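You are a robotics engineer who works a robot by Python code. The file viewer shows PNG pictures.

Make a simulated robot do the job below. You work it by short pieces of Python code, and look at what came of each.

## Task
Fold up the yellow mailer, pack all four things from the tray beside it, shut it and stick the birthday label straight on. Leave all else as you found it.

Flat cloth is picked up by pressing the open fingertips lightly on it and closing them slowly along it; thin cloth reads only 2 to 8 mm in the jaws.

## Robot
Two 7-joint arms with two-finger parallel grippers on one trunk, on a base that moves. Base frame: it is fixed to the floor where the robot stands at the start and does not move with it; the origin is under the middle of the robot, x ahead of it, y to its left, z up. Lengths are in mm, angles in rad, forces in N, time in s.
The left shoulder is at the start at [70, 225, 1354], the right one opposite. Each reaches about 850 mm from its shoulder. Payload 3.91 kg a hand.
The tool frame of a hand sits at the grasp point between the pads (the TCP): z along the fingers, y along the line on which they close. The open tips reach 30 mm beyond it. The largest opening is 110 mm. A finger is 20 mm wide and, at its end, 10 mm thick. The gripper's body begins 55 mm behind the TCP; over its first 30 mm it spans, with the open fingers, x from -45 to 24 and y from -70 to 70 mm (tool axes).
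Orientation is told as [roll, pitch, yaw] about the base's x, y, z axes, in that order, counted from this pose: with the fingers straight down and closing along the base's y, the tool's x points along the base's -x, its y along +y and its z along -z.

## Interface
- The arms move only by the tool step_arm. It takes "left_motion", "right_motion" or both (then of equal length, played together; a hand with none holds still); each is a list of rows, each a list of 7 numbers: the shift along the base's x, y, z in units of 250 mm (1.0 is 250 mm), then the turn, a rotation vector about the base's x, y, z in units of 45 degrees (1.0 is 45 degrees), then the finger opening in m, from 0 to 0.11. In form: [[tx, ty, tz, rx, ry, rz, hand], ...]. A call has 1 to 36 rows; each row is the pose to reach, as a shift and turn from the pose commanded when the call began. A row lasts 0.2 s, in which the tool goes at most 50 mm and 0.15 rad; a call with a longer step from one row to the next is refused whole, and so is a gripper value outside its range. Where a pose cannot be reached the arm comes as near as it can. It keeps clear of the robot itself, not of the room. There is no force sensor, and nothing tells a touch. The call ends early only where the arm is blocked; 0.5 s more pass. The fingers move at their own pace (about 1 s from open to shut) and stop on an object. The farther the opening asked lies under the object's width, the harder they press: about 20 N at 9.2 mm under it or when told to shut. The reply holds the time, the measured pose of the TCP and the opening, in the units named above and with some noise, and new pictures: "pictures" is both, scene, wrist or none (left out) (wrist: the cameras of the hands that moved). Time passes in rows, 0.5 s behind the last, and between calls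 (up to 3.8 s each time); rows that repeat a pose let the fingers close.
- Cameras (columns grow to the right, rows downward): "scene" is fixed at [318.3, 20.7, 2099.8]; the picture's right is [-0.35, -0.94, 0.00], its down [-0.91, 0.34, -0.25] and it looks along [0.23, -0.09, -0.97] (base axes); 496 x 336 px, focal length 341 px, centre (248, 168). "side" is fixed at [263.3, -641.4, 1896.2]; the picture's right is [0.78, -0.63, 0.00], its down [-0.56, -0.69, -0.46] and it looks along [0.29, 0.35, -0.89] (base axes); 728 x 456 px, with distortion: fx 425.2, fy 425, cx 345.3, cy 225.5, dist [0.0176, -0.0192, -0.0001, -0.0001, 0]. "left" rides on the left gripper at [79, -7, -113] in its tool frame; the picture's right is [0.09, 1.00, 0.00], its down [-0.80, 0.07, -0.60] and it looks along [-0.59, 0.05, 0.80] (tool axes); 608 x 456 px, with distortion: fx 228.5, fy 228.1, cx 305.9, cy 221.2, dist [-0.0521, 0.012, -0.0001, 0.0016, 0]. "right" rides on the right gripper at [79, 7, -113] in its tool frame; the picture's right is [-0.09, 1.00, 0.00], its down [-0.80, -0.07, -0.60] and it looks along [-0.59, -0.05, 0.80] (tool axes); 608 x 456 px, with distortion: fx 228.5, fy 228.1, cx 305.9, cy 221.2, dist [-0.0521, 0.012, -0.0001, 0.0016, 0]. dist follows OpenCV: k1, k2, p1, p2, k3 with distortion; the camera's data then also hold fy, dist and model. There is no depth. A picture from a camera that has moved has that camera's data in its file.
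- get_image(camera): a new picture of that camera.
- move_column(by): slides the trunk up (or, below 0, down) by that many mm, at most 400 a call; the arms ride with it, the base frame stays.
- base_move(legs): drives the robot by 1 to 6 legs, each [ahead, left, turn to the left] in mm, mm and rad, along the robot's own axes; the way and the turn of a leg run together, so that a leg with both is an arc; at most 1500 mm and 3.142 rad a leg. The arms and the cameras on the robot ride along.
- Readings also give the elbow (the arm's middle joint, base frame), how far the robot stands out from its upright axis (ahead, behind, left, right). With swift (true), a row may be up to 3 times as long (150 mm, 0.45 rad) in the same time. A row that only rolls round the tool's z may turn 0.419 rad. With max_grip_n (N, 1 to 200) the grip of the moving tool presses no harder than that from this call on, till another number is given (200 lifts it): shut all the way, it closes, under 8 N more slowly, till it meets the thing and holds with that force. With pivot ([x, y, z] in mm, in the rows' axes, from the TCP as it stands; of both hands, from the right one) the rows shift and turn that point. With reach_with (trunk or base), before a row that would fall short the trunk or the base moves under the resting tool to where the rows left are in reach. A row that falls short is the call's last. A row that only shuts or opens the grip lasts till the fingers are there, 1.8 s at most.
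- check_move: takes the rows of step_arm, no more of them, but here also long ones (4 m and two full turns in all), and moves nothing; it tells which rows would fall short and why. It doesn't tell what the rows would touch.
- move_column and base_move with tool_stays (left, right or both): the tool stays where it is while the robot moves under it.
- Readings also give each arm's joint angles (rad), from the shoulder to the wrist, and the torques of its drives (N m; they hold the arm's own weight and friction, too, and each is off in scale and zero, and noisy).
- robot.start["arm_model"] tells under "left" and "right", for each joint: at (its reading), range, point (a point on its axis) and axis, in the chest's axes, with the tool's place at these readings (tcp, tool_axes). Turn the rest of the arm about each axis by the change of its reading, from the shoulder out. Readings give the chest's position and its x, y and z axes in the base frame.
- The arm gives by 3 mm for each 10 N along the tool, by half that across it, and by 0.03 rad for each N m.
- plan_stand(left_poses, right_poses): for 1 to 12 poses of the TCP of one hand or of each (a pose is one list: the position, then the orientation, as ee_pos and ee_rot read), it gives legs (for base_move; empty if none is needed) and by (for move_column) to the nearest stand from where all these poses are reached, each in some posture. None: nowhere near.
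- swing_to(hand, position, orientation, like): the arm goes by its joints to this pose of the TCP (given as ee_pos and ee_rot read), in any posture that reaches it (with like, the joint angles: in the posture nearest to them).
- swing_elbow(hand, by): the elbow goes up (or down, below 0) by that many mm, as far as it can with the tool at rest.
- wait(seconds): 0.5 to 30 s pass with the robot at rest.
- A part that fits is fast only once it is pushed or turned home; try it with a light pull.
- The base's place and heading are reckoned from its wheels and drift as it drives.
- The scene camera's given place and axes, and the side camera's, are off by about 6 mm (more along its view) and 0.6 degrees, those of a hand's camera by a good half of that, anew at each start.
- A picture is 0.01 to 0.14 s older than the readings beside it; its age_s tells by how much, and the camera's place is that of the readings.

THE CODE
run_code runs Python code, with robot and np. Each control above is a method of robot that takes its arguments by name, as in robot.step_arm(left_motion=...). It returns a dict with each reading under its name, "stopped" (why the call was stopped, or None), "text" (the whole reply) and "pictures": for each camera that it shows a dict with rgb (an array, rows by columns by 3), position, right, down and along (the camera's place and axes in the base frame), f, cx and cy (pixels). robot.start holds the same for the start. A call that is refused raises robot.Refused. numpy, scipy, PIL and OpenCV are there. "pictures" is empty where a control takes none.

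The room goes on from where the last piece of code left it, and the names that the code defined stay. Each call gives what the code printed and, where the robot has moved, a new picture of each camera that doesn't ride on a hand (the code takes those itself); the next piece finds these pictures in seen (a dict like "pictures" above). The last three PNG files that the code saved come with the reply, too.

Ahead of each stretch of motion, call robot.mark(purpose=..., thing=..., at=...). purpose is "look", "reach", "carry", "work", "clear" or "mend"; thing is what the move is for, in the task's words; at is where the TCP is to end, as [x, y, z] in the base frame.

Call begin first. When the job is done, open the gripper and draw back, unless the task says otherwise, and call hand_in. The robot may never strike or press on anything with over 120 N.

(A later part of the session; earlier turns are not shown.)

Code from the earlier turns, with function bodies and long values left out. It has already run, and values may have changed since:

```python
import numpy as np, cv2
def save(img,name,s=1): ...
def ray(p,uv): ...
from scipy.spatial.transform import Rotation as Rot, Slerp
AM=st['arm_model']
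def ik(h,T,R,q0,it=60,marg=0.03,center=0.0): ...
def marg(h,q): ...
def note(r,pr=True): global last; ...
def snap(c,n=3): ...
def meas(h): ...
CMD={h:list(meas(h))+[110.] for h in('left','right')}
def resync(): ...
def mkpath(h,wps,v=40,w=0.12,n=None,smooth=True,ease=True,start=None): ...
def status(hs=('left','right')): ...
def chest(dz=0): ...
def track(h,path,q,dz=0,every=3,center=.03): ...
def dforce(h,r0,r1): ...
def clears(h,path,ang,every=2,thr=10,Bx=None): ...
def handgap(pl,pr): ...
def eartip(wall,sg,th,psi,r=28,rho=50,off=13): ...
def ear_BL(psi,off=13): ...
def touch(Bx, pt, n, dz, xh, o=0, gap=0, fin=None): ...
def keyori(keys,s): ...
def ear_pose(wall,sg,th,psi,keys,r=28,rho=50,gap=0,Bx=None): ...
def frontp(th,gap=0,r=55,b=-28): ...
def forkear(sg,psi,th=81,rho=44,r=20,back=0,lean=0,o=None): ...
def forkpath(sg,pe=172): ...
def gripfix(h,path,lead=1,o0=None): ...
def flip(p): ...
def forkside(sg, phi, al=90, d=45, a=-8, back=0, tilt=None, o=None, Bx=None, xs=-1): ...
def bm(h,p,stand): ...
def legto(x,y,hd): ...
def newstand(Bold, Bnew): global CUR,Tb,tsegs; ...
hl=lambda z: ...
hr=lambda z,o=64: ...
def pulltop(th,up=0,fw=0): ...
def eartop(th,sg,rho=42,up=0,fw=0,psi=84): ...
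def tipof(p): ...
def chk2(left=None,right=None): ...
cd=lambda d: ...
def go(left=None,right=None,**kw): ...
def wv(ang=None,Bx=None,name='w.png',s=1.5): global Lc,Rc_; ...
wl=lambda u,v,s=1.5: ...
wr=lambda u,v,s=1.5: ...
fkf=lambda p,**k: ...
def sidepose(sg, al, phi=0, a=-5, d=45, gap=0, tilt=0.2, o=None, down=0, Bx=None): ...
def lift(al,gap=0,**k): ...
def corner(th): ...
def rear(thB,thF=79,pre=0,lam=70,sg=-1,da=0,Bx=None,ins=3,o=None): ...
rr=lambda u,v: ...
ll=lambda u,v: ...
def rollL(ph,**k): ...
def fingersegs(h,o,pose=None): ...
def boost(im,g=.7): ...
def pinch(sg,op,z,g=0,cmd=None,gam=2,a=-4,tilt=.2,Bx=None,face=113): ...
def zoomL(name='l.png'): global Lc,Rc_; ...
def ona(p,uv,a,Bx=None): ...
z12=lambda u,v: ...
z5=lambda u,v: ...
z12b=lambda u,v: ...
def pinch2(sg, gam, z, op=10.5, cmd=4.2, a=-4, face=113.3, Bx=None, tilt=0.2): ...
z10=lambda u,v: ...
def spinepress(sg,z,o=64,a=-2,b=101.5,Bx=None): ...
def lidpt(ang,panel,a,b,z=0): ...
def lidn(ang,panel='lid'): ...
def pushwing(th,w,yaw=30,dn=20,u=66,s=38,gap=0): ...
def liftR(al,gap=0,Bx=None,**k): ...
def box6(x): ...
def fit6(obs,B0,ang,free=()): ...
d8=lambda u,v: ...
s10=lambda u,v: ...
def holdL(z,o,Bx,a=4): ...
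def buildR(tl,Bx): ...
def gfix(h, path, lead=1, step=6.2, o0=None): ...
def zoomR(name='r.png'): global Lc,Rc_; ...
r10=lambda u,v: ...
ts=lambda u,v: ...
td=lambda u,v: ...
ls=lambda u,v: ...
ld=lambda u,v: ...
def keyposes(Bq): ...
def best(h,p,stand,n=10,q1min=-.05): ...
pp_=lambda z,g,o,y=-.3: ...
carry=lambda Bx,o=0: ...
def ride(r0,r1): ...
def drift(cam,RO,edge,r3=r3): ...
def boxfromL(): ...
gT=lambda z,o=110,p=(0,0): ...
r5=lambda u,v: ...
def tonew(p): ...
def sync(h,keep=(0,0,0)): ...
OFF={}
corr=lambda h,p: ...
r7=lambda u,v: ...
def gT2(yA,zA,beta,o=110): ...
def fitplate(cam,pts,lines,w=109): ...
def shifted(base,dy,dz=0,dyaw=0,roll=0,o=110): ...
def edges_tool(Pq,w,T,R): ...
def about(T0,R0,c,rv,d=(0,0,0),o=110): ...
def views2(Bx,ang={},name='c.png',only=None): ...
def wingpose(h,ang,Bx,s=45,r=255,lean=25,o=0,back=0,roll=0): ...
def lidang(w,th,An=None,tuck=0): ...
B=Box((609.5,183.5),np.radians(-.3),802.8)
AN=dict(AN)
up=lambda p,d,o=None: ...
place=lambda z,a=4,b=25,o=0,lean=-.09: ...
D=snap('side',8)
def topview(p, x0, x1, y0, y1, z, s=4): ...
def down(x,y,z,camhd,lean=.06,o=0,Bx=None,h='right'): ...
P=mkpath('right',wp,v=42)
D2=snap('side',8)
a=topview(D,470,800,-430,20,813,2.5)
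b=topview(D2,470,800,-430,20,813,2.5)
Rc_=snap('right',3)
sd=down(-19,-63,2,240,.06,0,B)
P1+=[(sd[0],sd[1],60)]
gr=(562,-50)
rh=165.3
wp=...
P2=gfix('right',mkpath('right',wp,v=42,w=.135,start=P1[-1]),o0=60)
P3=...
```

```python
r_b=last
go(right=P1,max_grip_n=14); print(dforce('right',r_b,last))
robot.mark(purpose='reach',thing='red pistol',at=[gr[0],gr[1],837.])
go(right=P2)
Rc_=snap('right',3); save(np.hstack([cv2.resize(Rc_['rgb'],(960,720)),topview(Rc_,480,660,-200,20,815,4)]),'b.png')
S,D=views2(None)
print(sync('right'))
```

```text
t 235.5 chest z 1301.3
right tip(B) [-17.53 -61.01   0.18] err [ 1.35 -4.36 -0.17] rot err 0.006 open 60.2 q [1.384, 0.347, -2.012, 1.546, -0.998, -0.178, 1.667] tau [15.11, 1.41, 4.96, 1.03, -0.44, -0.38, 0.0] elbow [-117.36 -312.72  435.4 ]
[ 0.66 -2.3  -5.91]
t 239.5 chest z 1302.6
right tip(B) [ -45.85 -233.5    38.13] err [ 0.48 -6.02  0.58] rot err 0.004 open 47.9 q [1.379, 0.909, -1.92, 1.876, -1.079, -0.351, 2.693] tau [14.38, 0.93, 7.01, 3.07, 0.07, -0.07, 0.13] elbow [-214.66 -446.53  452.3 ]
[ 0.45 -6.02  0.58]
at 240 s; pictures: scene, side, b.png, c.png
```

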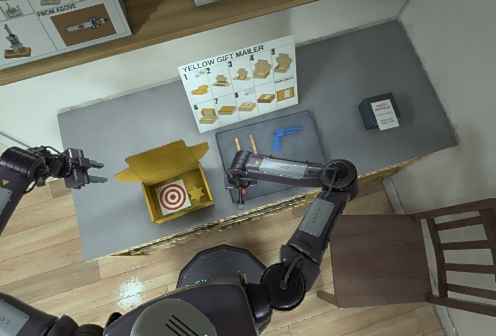

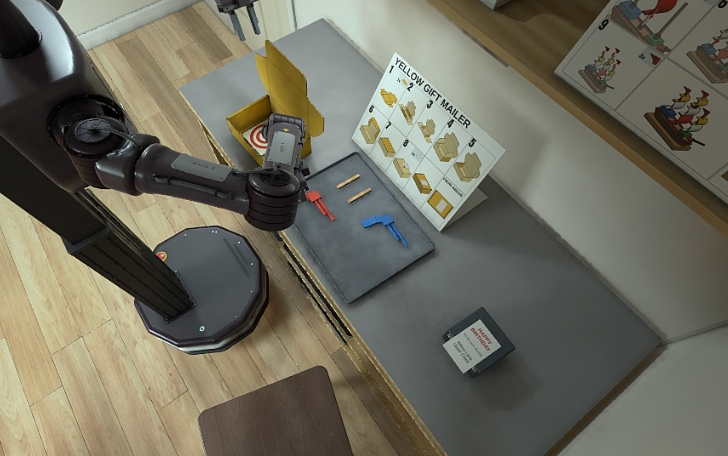

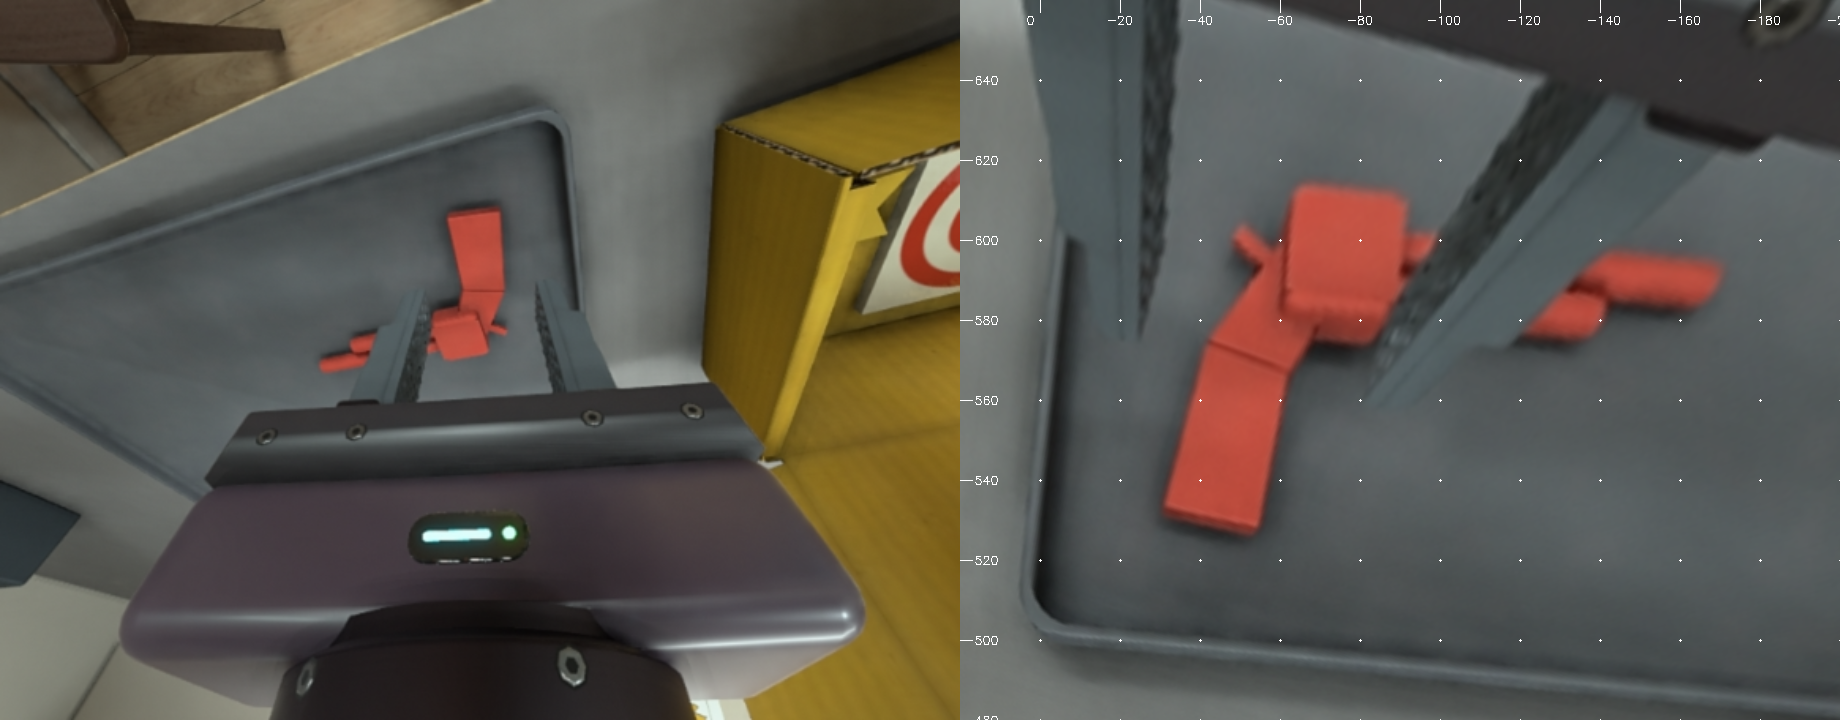

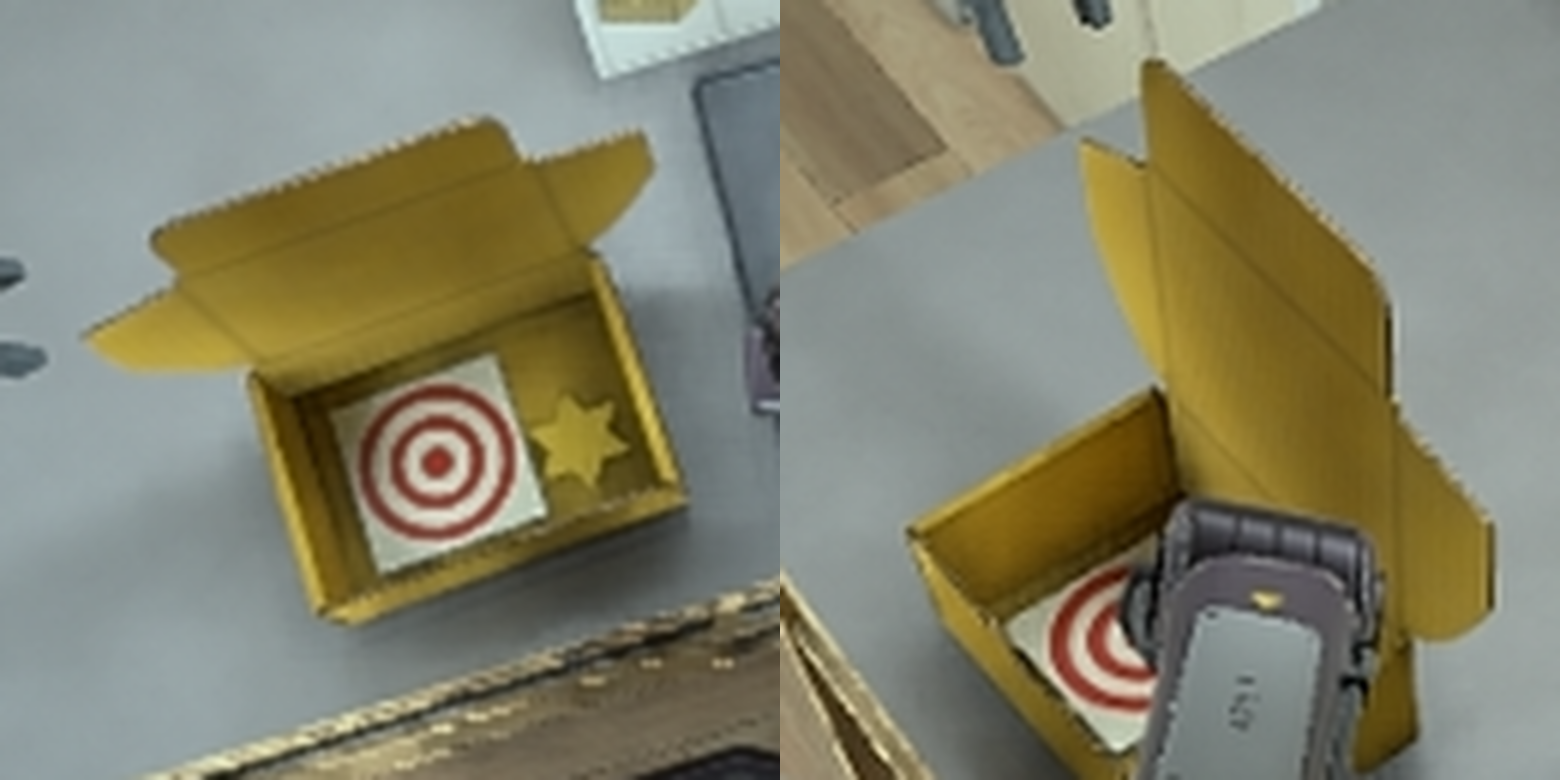

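```python
gr=(555,-48.6); rh=167.3
g=down(*gr,807.8,rh,.1,48)
P=[(p[0],p[1],48) for p in mkpath('right',[down(*gr,818,rh,.1,48),g],v=22)]+[(g[0],g[1],0)]
r_b=last; go(right=P,max_grip_n=20); print(dforce('right',r_b,last))
wp=[down(gr[0],gr[1]+2,845,rh,.1,0),down(575,0,895,176,.13,0),down(-5,-90,102,181,.13,0,B),down(2,40,100,181,.13,0,B),down(8,62,70,177,.1,0,B),down(11,63,24,174,.1,0,B)]
P=mkpath('right',wp,v=38); tx=chk2(right=P); print(len(P),tx)
gun=np.array([(-27,-10,-3),(-25,15,-3),(57,-10,-3),(57,-36,-3),(27,-36,-3),(49,-117,0),(35,-88,0),(57,-10,16),(57,-36,16)])
def gunpts(p,gyaw):
    T=p[0]+OFF['right']+30*p[1][:,2]; R0_=down(0,0,0,gyaw,.1)[1]; return B.l(T+gun@(p[1]@R0_.T).T)
for p in P: X=gunpts(p,174); print(X.min(0).round(),X.max(0).round())
```

```text
t 241.0 chest z 1302.6
right tip(B) [ -50.48 -233.36    2.41] err [ 3.35 -6.98 -2.01] rot err 0.003 open 23.0 q [1.306, 0.885, -1.943, 1.815, -0.988, -0.382, 2.609] tau [12.59, 2.43, 5.87, 2.49, -0.14, -0.18, 0.04] elbow [-210.19 -441.51  437.4 ]
[ 0.12 -1.22 -4.22]
13 every row is in reach
[ -81. -353.   29.] [   2. -214.   48.]
[ -79. -346.   53.] [   5. -209.   73.]
[ -69. -322.   77.] [  15. -189.   98.]
[ -57. -291.   90.] [  28. -163.  111.]
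[ -45. -257.   95.] [  41. -131.  117.]
[ -34. -216.   98.] [ 54. -93. 120.]
[ -30. -176.   98.] [ 60. -54. 120.]
[ -28. -134.   98.] [ 61. -12. 119.]
[-27. -97.  97.] [ 63.  25. 119.]
[-24. -70.  96.] [ 65.  52. 118.]
[-19. -53.  74.] [66. 74. 93.]
[-17. -53.  48.] [68. 77. 67.]
[-16. -54.  21.] [68. 78. 40.]
at 241 s; pictures: scene, side
```

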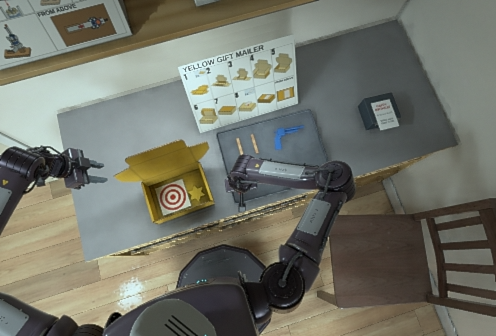

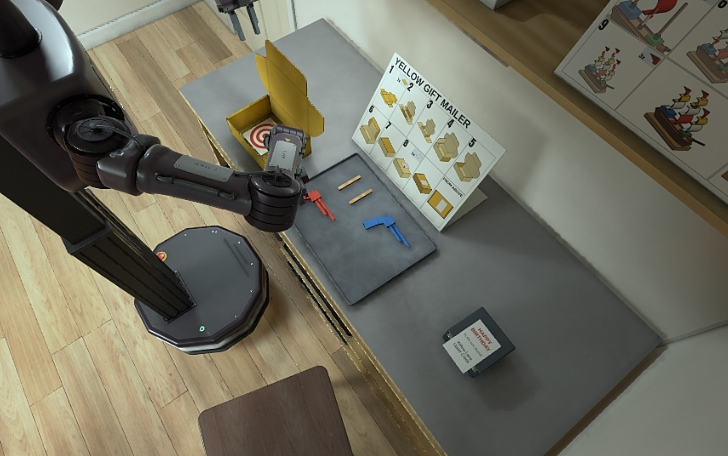

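```python
robot.mark(purpose='carry',thing='red pistol',at=[float(x) for x in B.w(np.array([8,63,42.]))])
go(right=P,max_grip_n=20)
Rc_=snap('right',3); save(np.hstack([cv2.resize(boost(Rc_['rgb']),(960,720)),boost(topview(Rc_,520,700,70,300,834,4))]),'b.png')
D=snap('side',6); save(topview(D,600,780,-420,-180,815,4),'a.png')
print(sync('right'))
```

```text
t 244.9 chest z 1303.9
right tip(B) [14.71 62.72 23.03] err [ 4.16 -6.19 -0.4 ] rot err 0.004 open 23.0 q [1.297, -0.063, -1.841, 1.155, -1.203, -0.25, 2.857] tau [17.16, -1.57, 7.13, 1.97, 0.07, -0.21, 0.11] elbow [-111.21 -189.88  414.8 ]
[ 4.13 -6.21 -0.4 ]
at 245 s; pictures: scene, side, b.png, a.png
```

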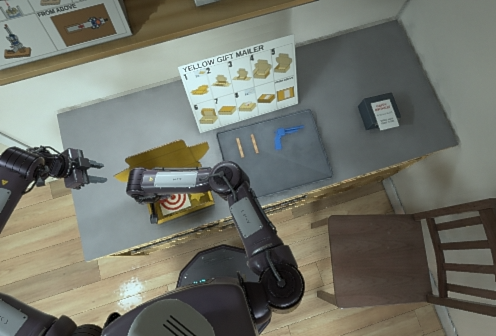

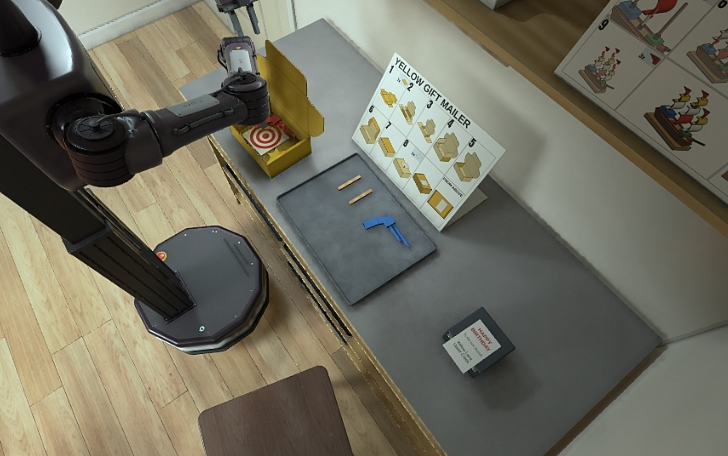

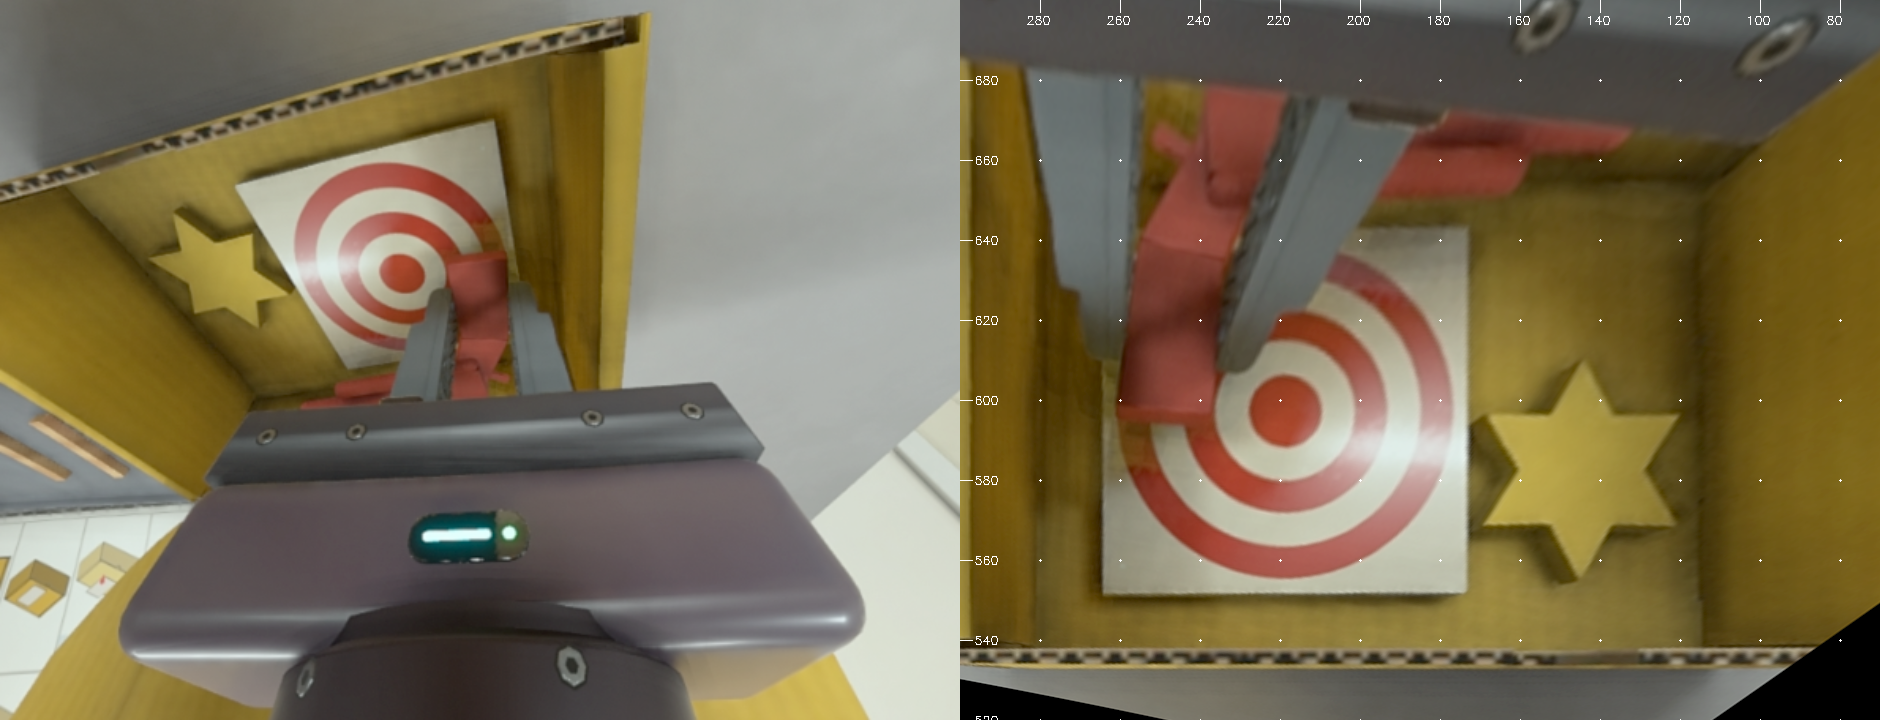

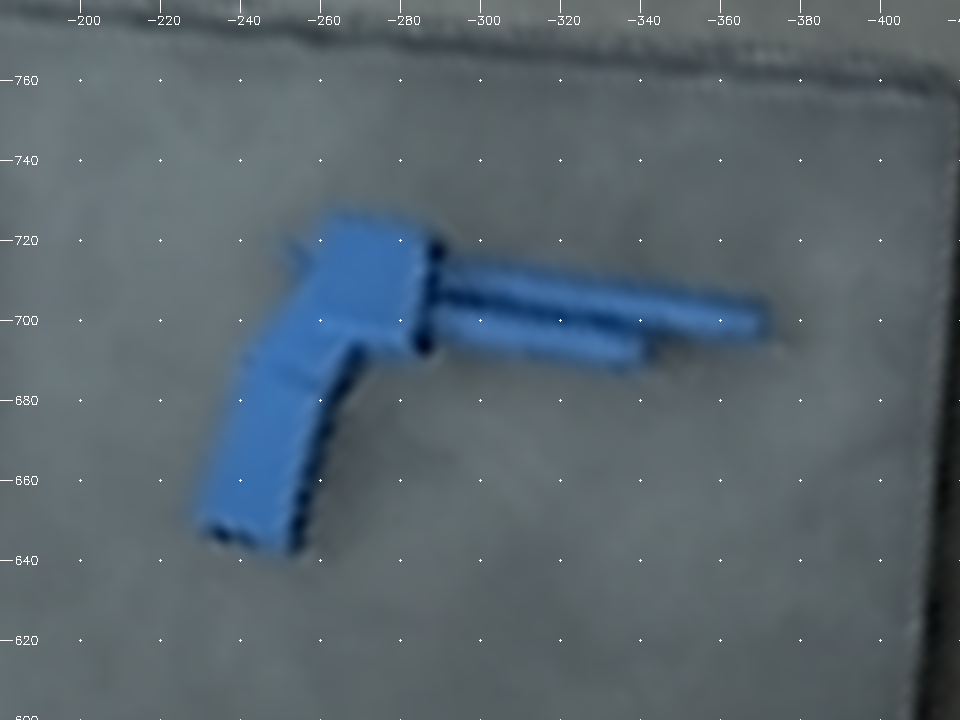

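```python
sd=down(10,63,11.5,174,.1,0,B)
P1=mkpath('right',[sd],v=7,ease=False); P1+=[(sd[0],sd[1],36)]
gb=(670,-248); bh=166
wp=[down(9,62,55,175,.1,36,B),down(2,50,96,179,.13,36,B),down(-10,-110,104,178,.13,44,B),down(635,-130,895,171,.12,48),down(gb[0]-2,gb[1]+6,866,bh,.1,48),down(*gb,843,bh,.1,48)]
P2=gfix('right',mkpath('right',wp,v=45,w=.135,start=P1[-1]),o0=36)
clears('right',[(p[0]+OFF['right'],p[1],p[2]) for p in P2],AN,every=1,thr=10); tx=chk2(right=P1+P2); print(len(P2),tx)
if 'every row' in tx:
    r_b=last; go(right=P1,max_grip_n=20); print(dforce('right',r_b,last))
    robot.mark(purpose='reach',thing='blue pistol',at=[gb[0],gb[1],839.])
    go(right=P2)
    Rc_=snap('right',3); save(np.hstack([cv2.resize(Rc_['rgb'],(960,720)),topview(Rc_,600,780,-400,-180,816,4)]),'b.png')
    S,D=views2(None); print(sync('right'))
```

```text
right 0 [ 9.45 62.47 42.99] {'fin+:sL': 8, 'fin+:iL': 8}
16 every row is in reach
t 246.3 chest z 1303.9
right tip(B) [ 8.53 61.52 13.48] err [ 2.68 -7.55  1.58] rot err 0.004 open 35.7 q [1.276, -0.065, -1.852, 1.15, -1.187, -0.264, 2.852] tau [17.01, -2.47, 6.7, 1.83, 0.01, -0.19, 0.17] elbow [-113.   -190.49  407.4 ]
[-0.22 -0.04 -0.61]
t 249.9 chest z 1301.3
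right tip(B) [  60.96 -431.24   40.05] err [ 2.38 -6.14 -0.55] rot err 0.004 open 48.0 q [1.405, 0.976, -1.892, 1.248, -1.019, 0.0, 2.068] tau [16.12, 1.89, 6.84, -0.14, 0.33, -0.18, 0.12] elbow [-227.6 -459.6  462.7]
[ 2.35 -6.15 -0.55]
at 250 s; pictures: scene, side, b.png, c.png
```

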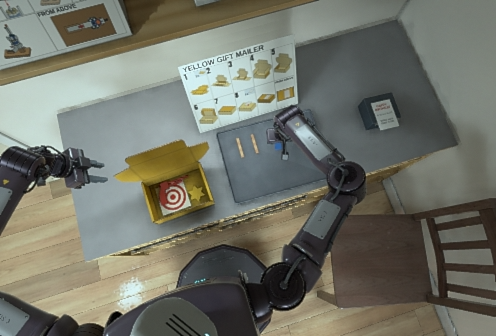

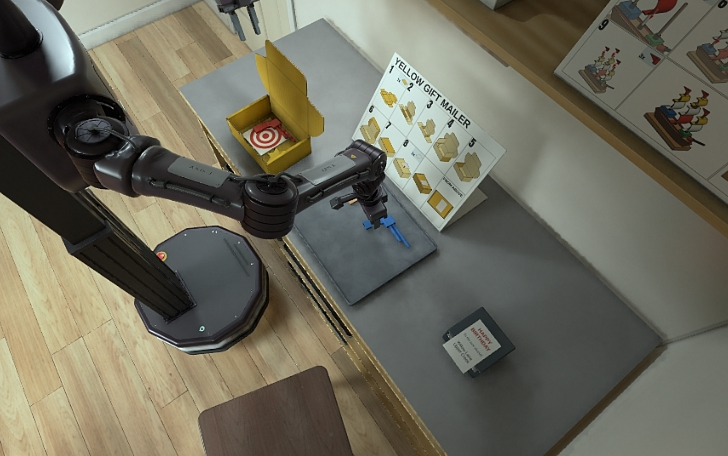

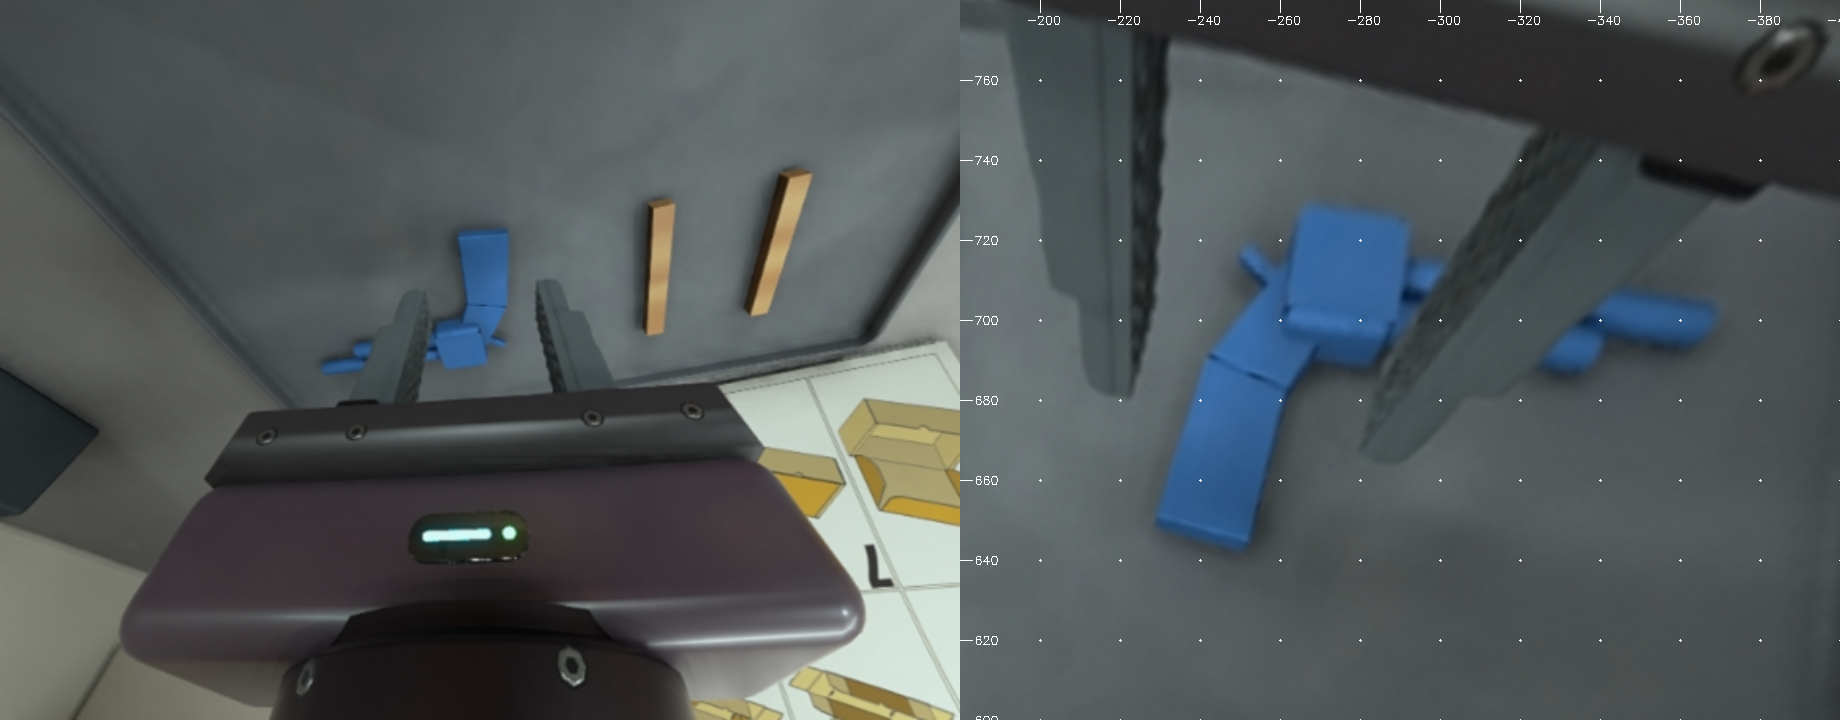

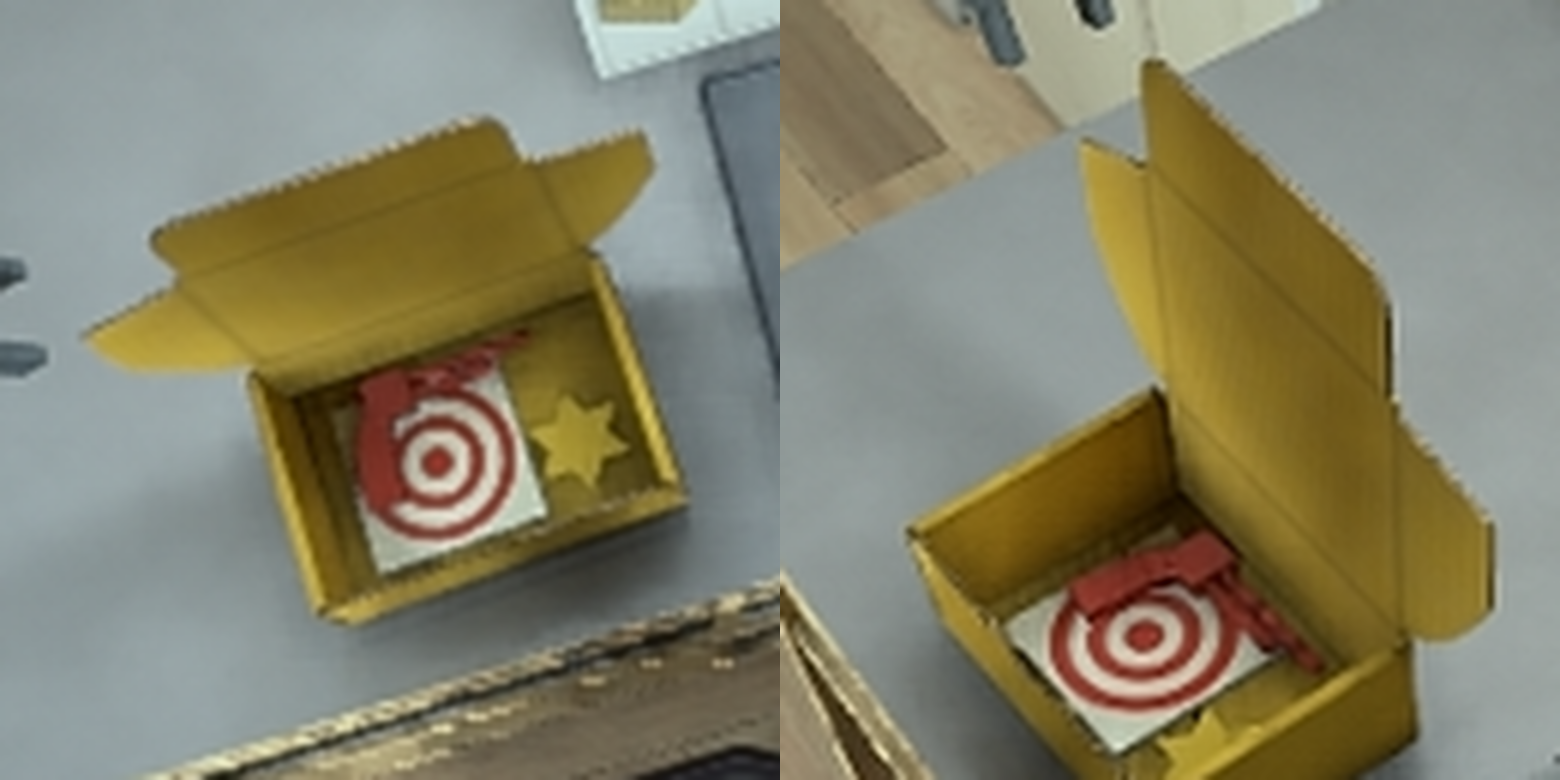

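```python
gb=(671,-247); bh=165
g=down(*gb,809.8,bh,.1,48)
P=[(p[0],p[1],48) for p in mkpath('right',[down(*gb,819,bh,.1,48),g],v=22)]+[(g[0],g[1],0)]
r_b=last; go(right=P,max_grip_n=20); print(dforce('right',r_b,last)); gz=(meas('right')[0]+30*meas('right')[1][:,2])[2]; print(gz)
wp=[down(gb[0]-4,gb[1]+3,842,bh,.1,0),down(620,-120,893,174,.13,0),down(-25,-100,102,180,.13,0,B),down(-30,10,100,180,.13,0,B),down(-31,26,70,176,.1,0,B),down(-32,27,28,173,.1,0,B)]
P=mkpath('right',wp,v=42); tx=chk2(right=P); print(len(P),tx)
clears('right',[(p[0]+OFF['right'],p[1],30) for p in P],AN,every=1,thr=10)
if 'every row' in tx and 19<last['right_opening']<28:
    robot.mark(purpose='carry',thing='blue pistol',at=[float(x) for x in B.w(np.array([-35,27,44.]))])
    go(right=P,max_grip_n=20)
    Rc_=snap('right',3); save(np.hstack([cv2.resize(boost(Rc_['rgb']),(960,720)),boost(topview(Rc_,520,700,70,300,820,4))]),'b.png')
    print(sync('right'))
```

```text
t 252.2 chest z 1304.1
right tip(B) [  62.09 -429.72    8.47] err [ 0.81 -5.6   0.93] rot err 0.004 open 23.0 q [1.34, 0.909, -1.916, 1.154, -0.942, 0.023, 2.079] tau [16.12, 2.64, 6.17, -0.27, 0.09, 0.03, 0.06] elbow [-213.15 -449.02  451.  ]
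[-1.21  0.1   0.44]
811.2725736058787
16 every row is in reach
t 256.5 chest z 1303.2
right tip(B) [-29.93  26.96  27.93] err [ 4.55 -6.05 -0.61] rot err 0.006 open 23.0 q [1.304, 0.098, -1.845, 1.454, -1.23, -0.33, 3.0] tau [16.71, -1.4, 7.6, 2.99, 0.2, -0.05, 0.09] elbow [-109.96 -236.88  415.6 ]
[ 4.52 -6.07 -0.61]
at 257 s; pictures: scene, side, b.png
```

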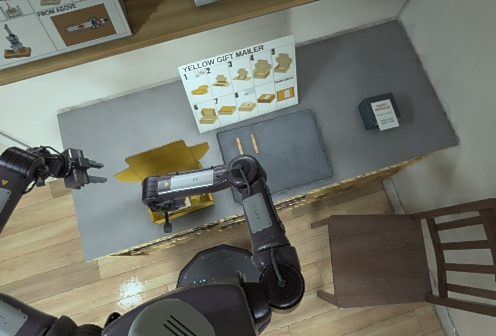

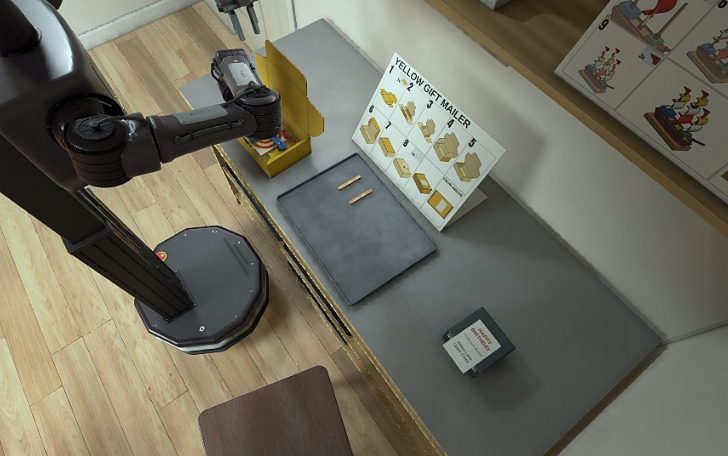

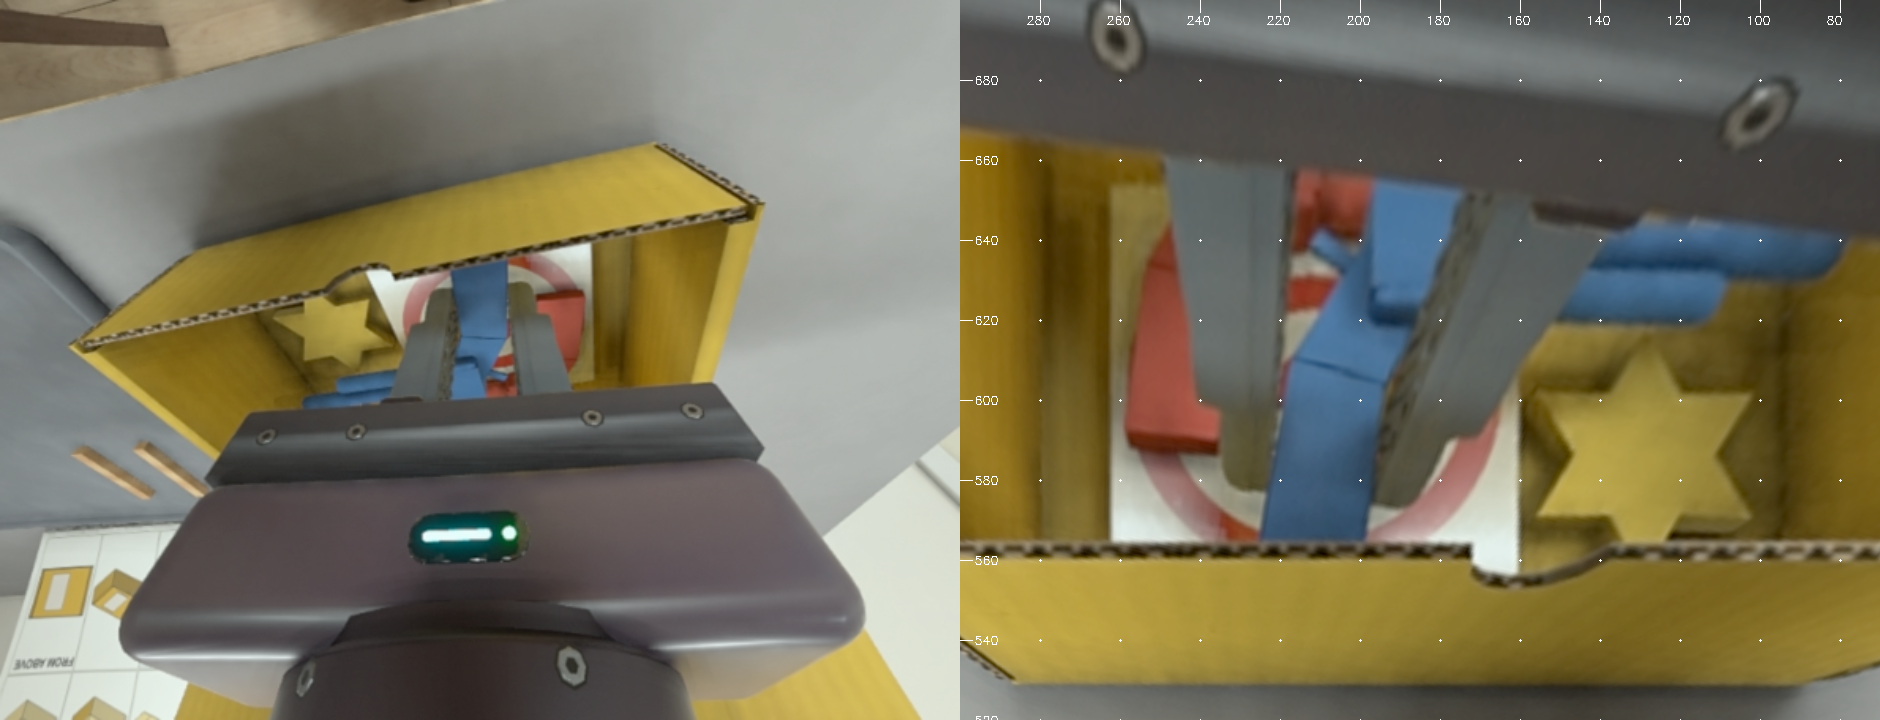

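```python
def closeseq(h,lean,Bx=None,An=None,wend=93,thend=38,n1=14,n2=8,s=45,r=255,o=0):
    Bx=Bx or B; An=An or AN; th0=180-An['B']-An['lid']; out=[]; angs=[]
    for k in np.linspace(0,1,n1+1):
        a=dict(An); a['wL']=An['wL']+(wend-An['wL'])*k; a['wR']=An['wR']+(wend-An['wR'])*k
        th=th0+(74-th0)*k; a['B']=An['B']+(89-An['B'])*k; a['lid']=180-th-a['B']; angs.append(a)
    for k in np.linspace(0,1,n2+1)[1:]:
        a=dict(angs[n1]); a['lid']=180-(74+(thend-74)*k)-a['B']; angs.append(a)
    return [wingpose(h,a,Bx,s,r,lean,o) for a in angs],angs
def minmarg(h,path,q,dz):
    Rc,pc=chest(dz); q=np.array(q,float); m=[]
    for p in path:
        q,e1,e2=ik(h,Rc.T@(p[0]-pc),Rc.T@p[1],q,it=40,center=.15); m.append(marg(h,q) if e1<1 and e2<.01 else -1)
    return np.round(m,2),q
for dz in(0,80,160):
    for lean in(15,25,32):
        for h in('left','right'):
            P,angs=closeseq(h,lean); P=[wingpose(h,AN,B,lean=lean,back=45)]*3+P
            m,q=minmarg(h,P,[1.7,.4,-2.1,1.1,-1,.8,.7],dz); print(dz,lean,h,m[2::2].tolist())
print(last['text'][:1500])
```

```text
0 15 left [0.19, 0.23, 0.25, 0.25, 0.24, 0.2, 0.14, 0.03, -1.0, -1.0, 0.28, 0.08]
0 15 right [0.19, 0.23, 0.26, 0.27, 0.27, 0.25, 0.19, 0.11, 0.03, 0.26, 0.08, 0.03]
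0 25 left [0.24, 0.31, 0.35, 0.38, 0.38, 0.34, 0.2, 0.04, -1.0, 0.27, 0.15, 0.04]
0 25 right [0.23, 0.3, 0.34, 0.38, 0.41, 0.39, 0.34, 0.28, 0.26, 0.14, 0.03, -1.0]
0 32 left [0.29, 0.37, 0.44, 0.5, 0.37, 0.28, 0.23, 0.23, 0.25, 0.22, 0.09, 0.03]
0 32 right [0.27, 0.34, 0.41, 0.49, 0.46, 0.34, 0.27, 0.24, 0.28, 0.03, 0.03, -1.0]
80 15 left [0.24, 0.29, 0.32, 0.33, 0.33, 0.31, 0.25, 0.5, 0.44, 0.49, 0.39, 0.51]
80 15 right [0.22, 0.28, 0.31, 0.34, 0.36, 0.36, 0.33, 0.45, 0.46, 0.48, 0.54, 0.58]
80 25 left [0.3, 0.38, 0.44, 0.5, 0.55, 0.47, 0.42, 0.42, 0.49, 0.39, 0.5, 0.53]
80 25 right [0.28, 0.35, 0.41, 0.48, 0.55, 0.53, 0.46, 0.44, 0.48, 0.53, 0.57, 0.58]
80 32 left [0.35, 0.44, 0.53, 0.64, 0.51, 0.42, 0.39, 0.46, 0.42, 0.5, 0.52, 0.54]
80 32 right [0.32, 0.39, 0.49, 0.59, 0.6, 0.48, 0.42, 0.45, 0.52, 0.56, 0.58, 0.59]
160 15 left [0.29, 0.34, 0.39, 0.44, 0.49, 0.57, 0.68, 0.66, 0.67, 0.64, 0.56, 0.56]
160 15 right [0.26, 0.31, 0.37, 0.43, 0.49, 0.57, 0.72, 0.68, 0.68, 0.73, 0.67, 0.64]
160 25 left [0.36, 0.44, 0.53, 0.63, 0.73, 0.65, 0.62, 0.65, 0.62, 0.55, 0.55, 0.56]
160 25 right [0.33, 0.39, 0.48, 0.58, 0.72, 0.71, 0.65, 0.66, 0.72, 0.65, 0.62, 0.62]
160 32 left [0.41, 0.5, 0.62, 0.77, 0.7, 0.63, 0.62, 0.69, 0.56, 0.55, 0.56, 0.5]
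160 32 right [0.4, 0.44, 0.55, 0.69, 0.8, 0.69, 0.65, 0.69, 0.68, 0.63, 0.62, 0.57]
t: 256.5
left_ee_pos: [709.9, 374.2, 1067.0]
left_ee_rot: [-0.083, -0.428, -1.544]
left_opening: 39.9
left_joint angles: [1.874, 0.792, -2.009, 1.477, -1.105, 0.592, 0.829]
left_joint torques: [24.17, -2.49, 7.59, -0.94, 0.5, 0.01, -0.06]
left_elbow: [458.7, 610.4, 1362.2]
right_ee_pos: [573.9, 212.1, 860.9]
right_ee_rot: [-0.003, -0.097, -0.126]
right_opening: 23.0
right_joint angles: [1.304, 0.098, -1.845, 1.454, -1.23, -0.33, 3.0]
right_joint torques: [16.71, -1.4, 7.6, 2.99, 0.2, -0.05, 0.09]
right_elbow: [498.3, -52.8, 1218.4]
right joints allow a turn about the tool's z of: [0.175, -6.283]
trunk travel left (down, up): [-799.0, 141.0]
robot x, y, heading: [150.5, 199.6, -0.046]
stands out: [612.0, 265.0, 505.0, 301.0]
chest position: [158.7, 200.8, 1303.2]
chest axes: [[0.9988, -0.0497, -0.0046], [0.0497, 0.9988, -0.0013], [0.0047, 0.0011, 1.0]]
at 257 s; pictures: none, as the robot has not moved
```

```python
sd=down(-32,27,15.5,173,.1,0,B)
P1=mkpath('right',[sd],v=7,ease=False); P1+=[(sd[0],sd[1],32)]
tx=chk2(right=P1); print(tx)
if 'every row' in tx:
    r_b=last; go(right=P1,max_grip_n=20); print(dforce('right',r_b,last))
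    Rc_=snap('right',2); save(boost(Rc_['rgb']),'a.png',1.5)
    robot.mark(purpose='clear',thing='blue pistol',at=[float(x) for x in meas('right')[0]+[0,0,110]])
    r0=last; note(robot.move_column(by=110,tool_stays='left'))
    CMD['right'][0]=CMD['right'][0]+[0,0,last['chest position'][2]-r0['chest position'][2]]
    status(); print(sync('left'),sync('right'))
    wv(AN)
```

```text
every row is in reach
t 257.6 chest z 1303.2
right tip(B) [-34.67  28.76  15.88] err [ 2.03 -4.17 -0.22] rot err 0.007 open 31.9 q [1.279, 0.087, -1.857, 1.431, -1.21, -0.344, 2.988] tau [16.4, -1.38, 7.37, 3.01, 0.07, -0.14, 0.11] elbow [-111.86 -237.19  410.4 ]
[ 0.05 -0.47 -0.35]
t 260.0 stopped None base [150.5, 199.6, -0.048] chest z 1412.6
t 260.0 chest z 1412.6
left tip(B) [ 96.71 176.86 237.49] err [ 1.82 -2.59 -6.1 ] rot err 0.005 open 39.9 q [1.644, 0.747, -2.04, 1.384, -0.918, 0.497, 0.785] tau [25.87, 0.29, 7.33, -0.42, 0.34, 0.02, 0.03] elbow [-137.27  414.69  618.7 ]
right tip(B) [-34.51  29.37 125.92] err [ 2.18 -3.53  0.42] rot err 0.007 open 31.9 q [1.283, 0.086, -1.862, 1.435, -1.206, -0.342, 2.993] tau [16.36, -1.24, 7.19, 3.29, -0.02, -0.09, 0.12] elbow [-115.08 -234.01  519.7 ]
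[ 1.81 -2.6  -6.1 ] [ 2.16 -3.54  0.42]
at 260 s; pictures: scene, side, a.png, w.png
```

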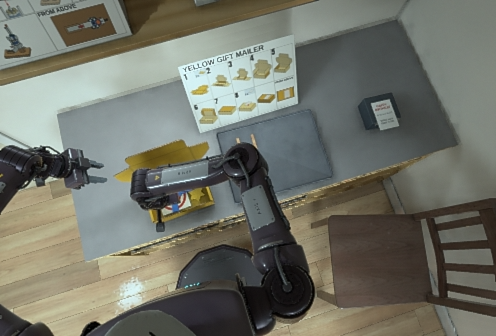

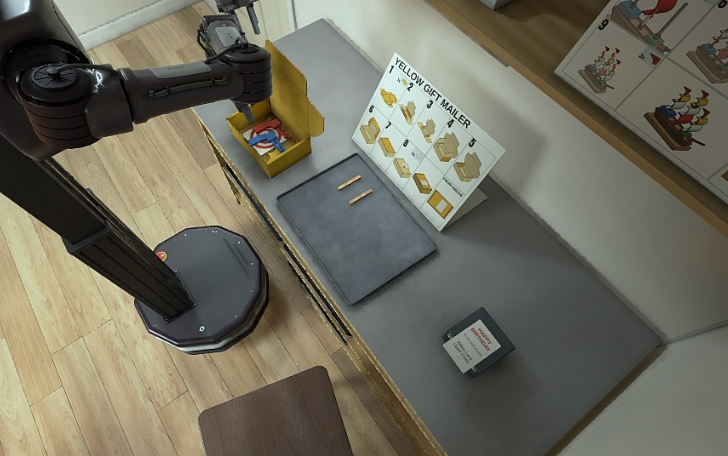

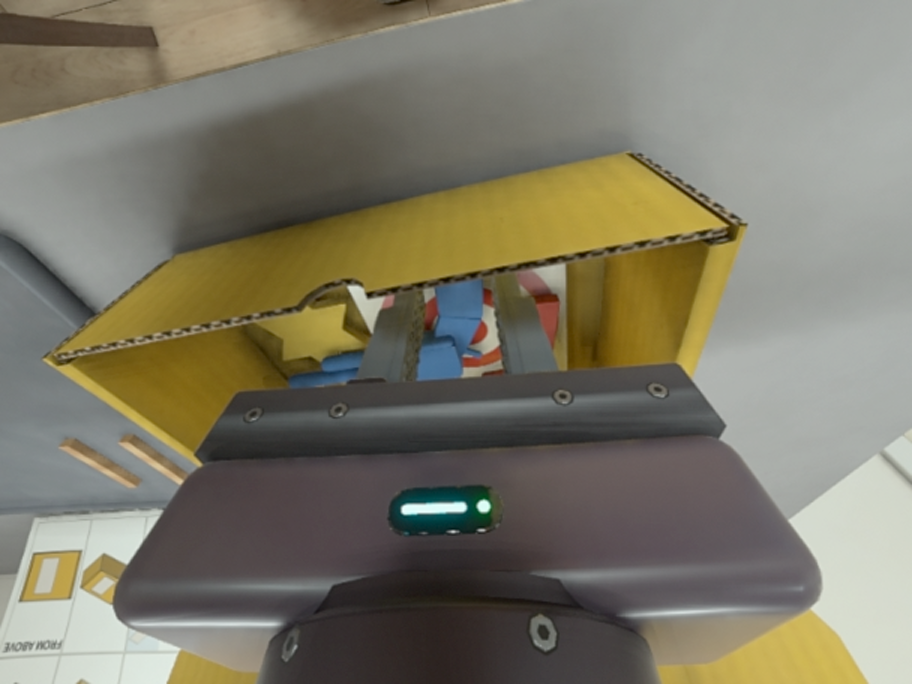

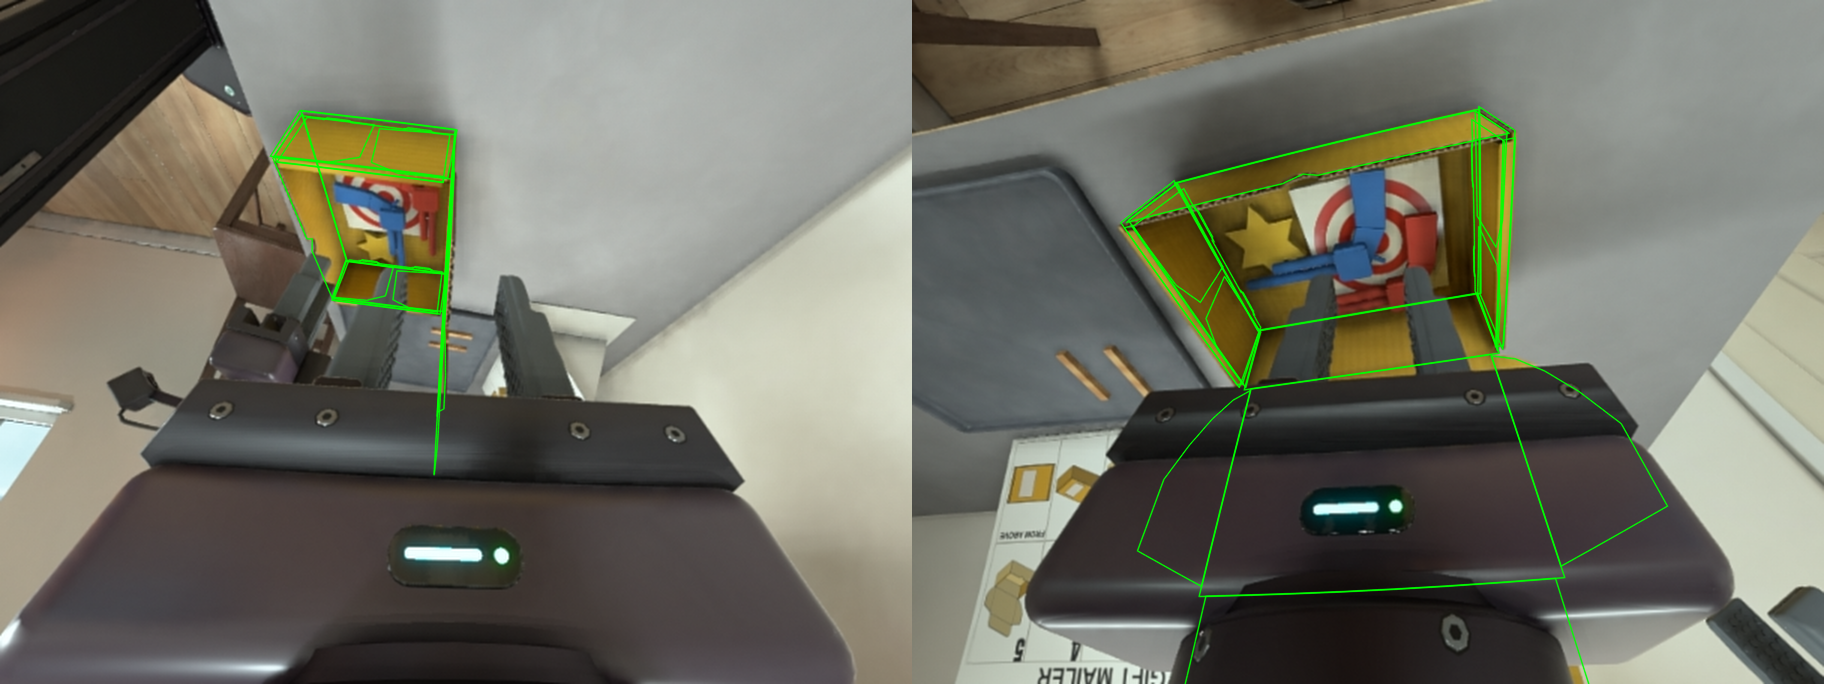

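```python
save(boost(topview(Rc_,520,700,70,300,818,5)),'a.png')
S=snap('scene',3); D=snap('side',3)
n1=np.cross(ray(S,(0,85)),ray(S,(310,1))); n2=np.cross(ray(D,(430,2)),ray(D,(727,228)))
for y in(400,100,-200):
    print(np.linalg.solve([n1,n2,[0,1,0]],[n1@S['position'],n2@D['position'],y]))
waitR=corr('right',wingpose('right',AN,B,back=55,o=40))
TR,RR,_=CMD['right']; mid=Slerp([0,1],Rot.from_matrix([RR,waitR[1]]))
wp=[(B.w(np.array([-25,-70,205.])),mid(.35).as_matrix(),40),(B.w(np.array([30,-165,255.])),mid(.75).as_matrix(),40),waitR]
P=[(p[0],p[1],40) for p in mkpath('right',wp,v=42,w=.135)]
clears('right',[(p[0]+OFF['right'],p[1],p[2]) for p in P],AN,every=1,thr=15); print(len(P),chk2(right=P))
q=track('right',P,last['right_joint angles'],every=4)
```

```text
[ 897.55  400.   1342.43]
[ 871.82  100.   1358.42]
[ 846.09 -200.   1374.4 ]
16 every row is in reach
right 0 [1.23, 0.19, -1.76, 1.51, -1.23, -0.42, 2.84] err 0.0 marg 0.16 elbow [-115.68 -259.64  505.68] w5 [-38.38   2.78 423.01] w6 [-59.79  13.85 351.96]
right 4 [1.16, 0.55, -1.58, 1.75, -1.19, -0.43, 2.22] err 0.0 marg 0.28 elbow [-155.94 -360.41  504.08] w5 [ -34.54 -107.18  451.04] w6 [-52.66 -81.3  382.99]
right 8 [1.22, 0.84, -1.51, 1.78, -1.14, -0.12, 1.48] err 0.0 marg 0.33 elbow [-199.58 -427.74  538.46] w5 [ -12.68 -216.91  490.55] w6 [ -14.01 -188.85  420.99]
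right 12 [1.35, 0.78, -1.59, 1.46, -1.17, 0.22, 0.81] err 0.0 marg 0.29 elbow [-181.19 -416.53  560.22] w5 [  53.15 -263.52  502.39] w6 [  59.44 -246.72  429.54]
right 15 [1.45, 0.53, -1.77, 1.01, -1.22, 0.5, 0.35] err 0.0 marg 0.24 elbow [-133.   -356.03  574.98] w5 [ 124.31 -257.66  498.87] w6 [ 131.   -258.56  424.15]
at 260 s; pictures: scene, side, a.png
```

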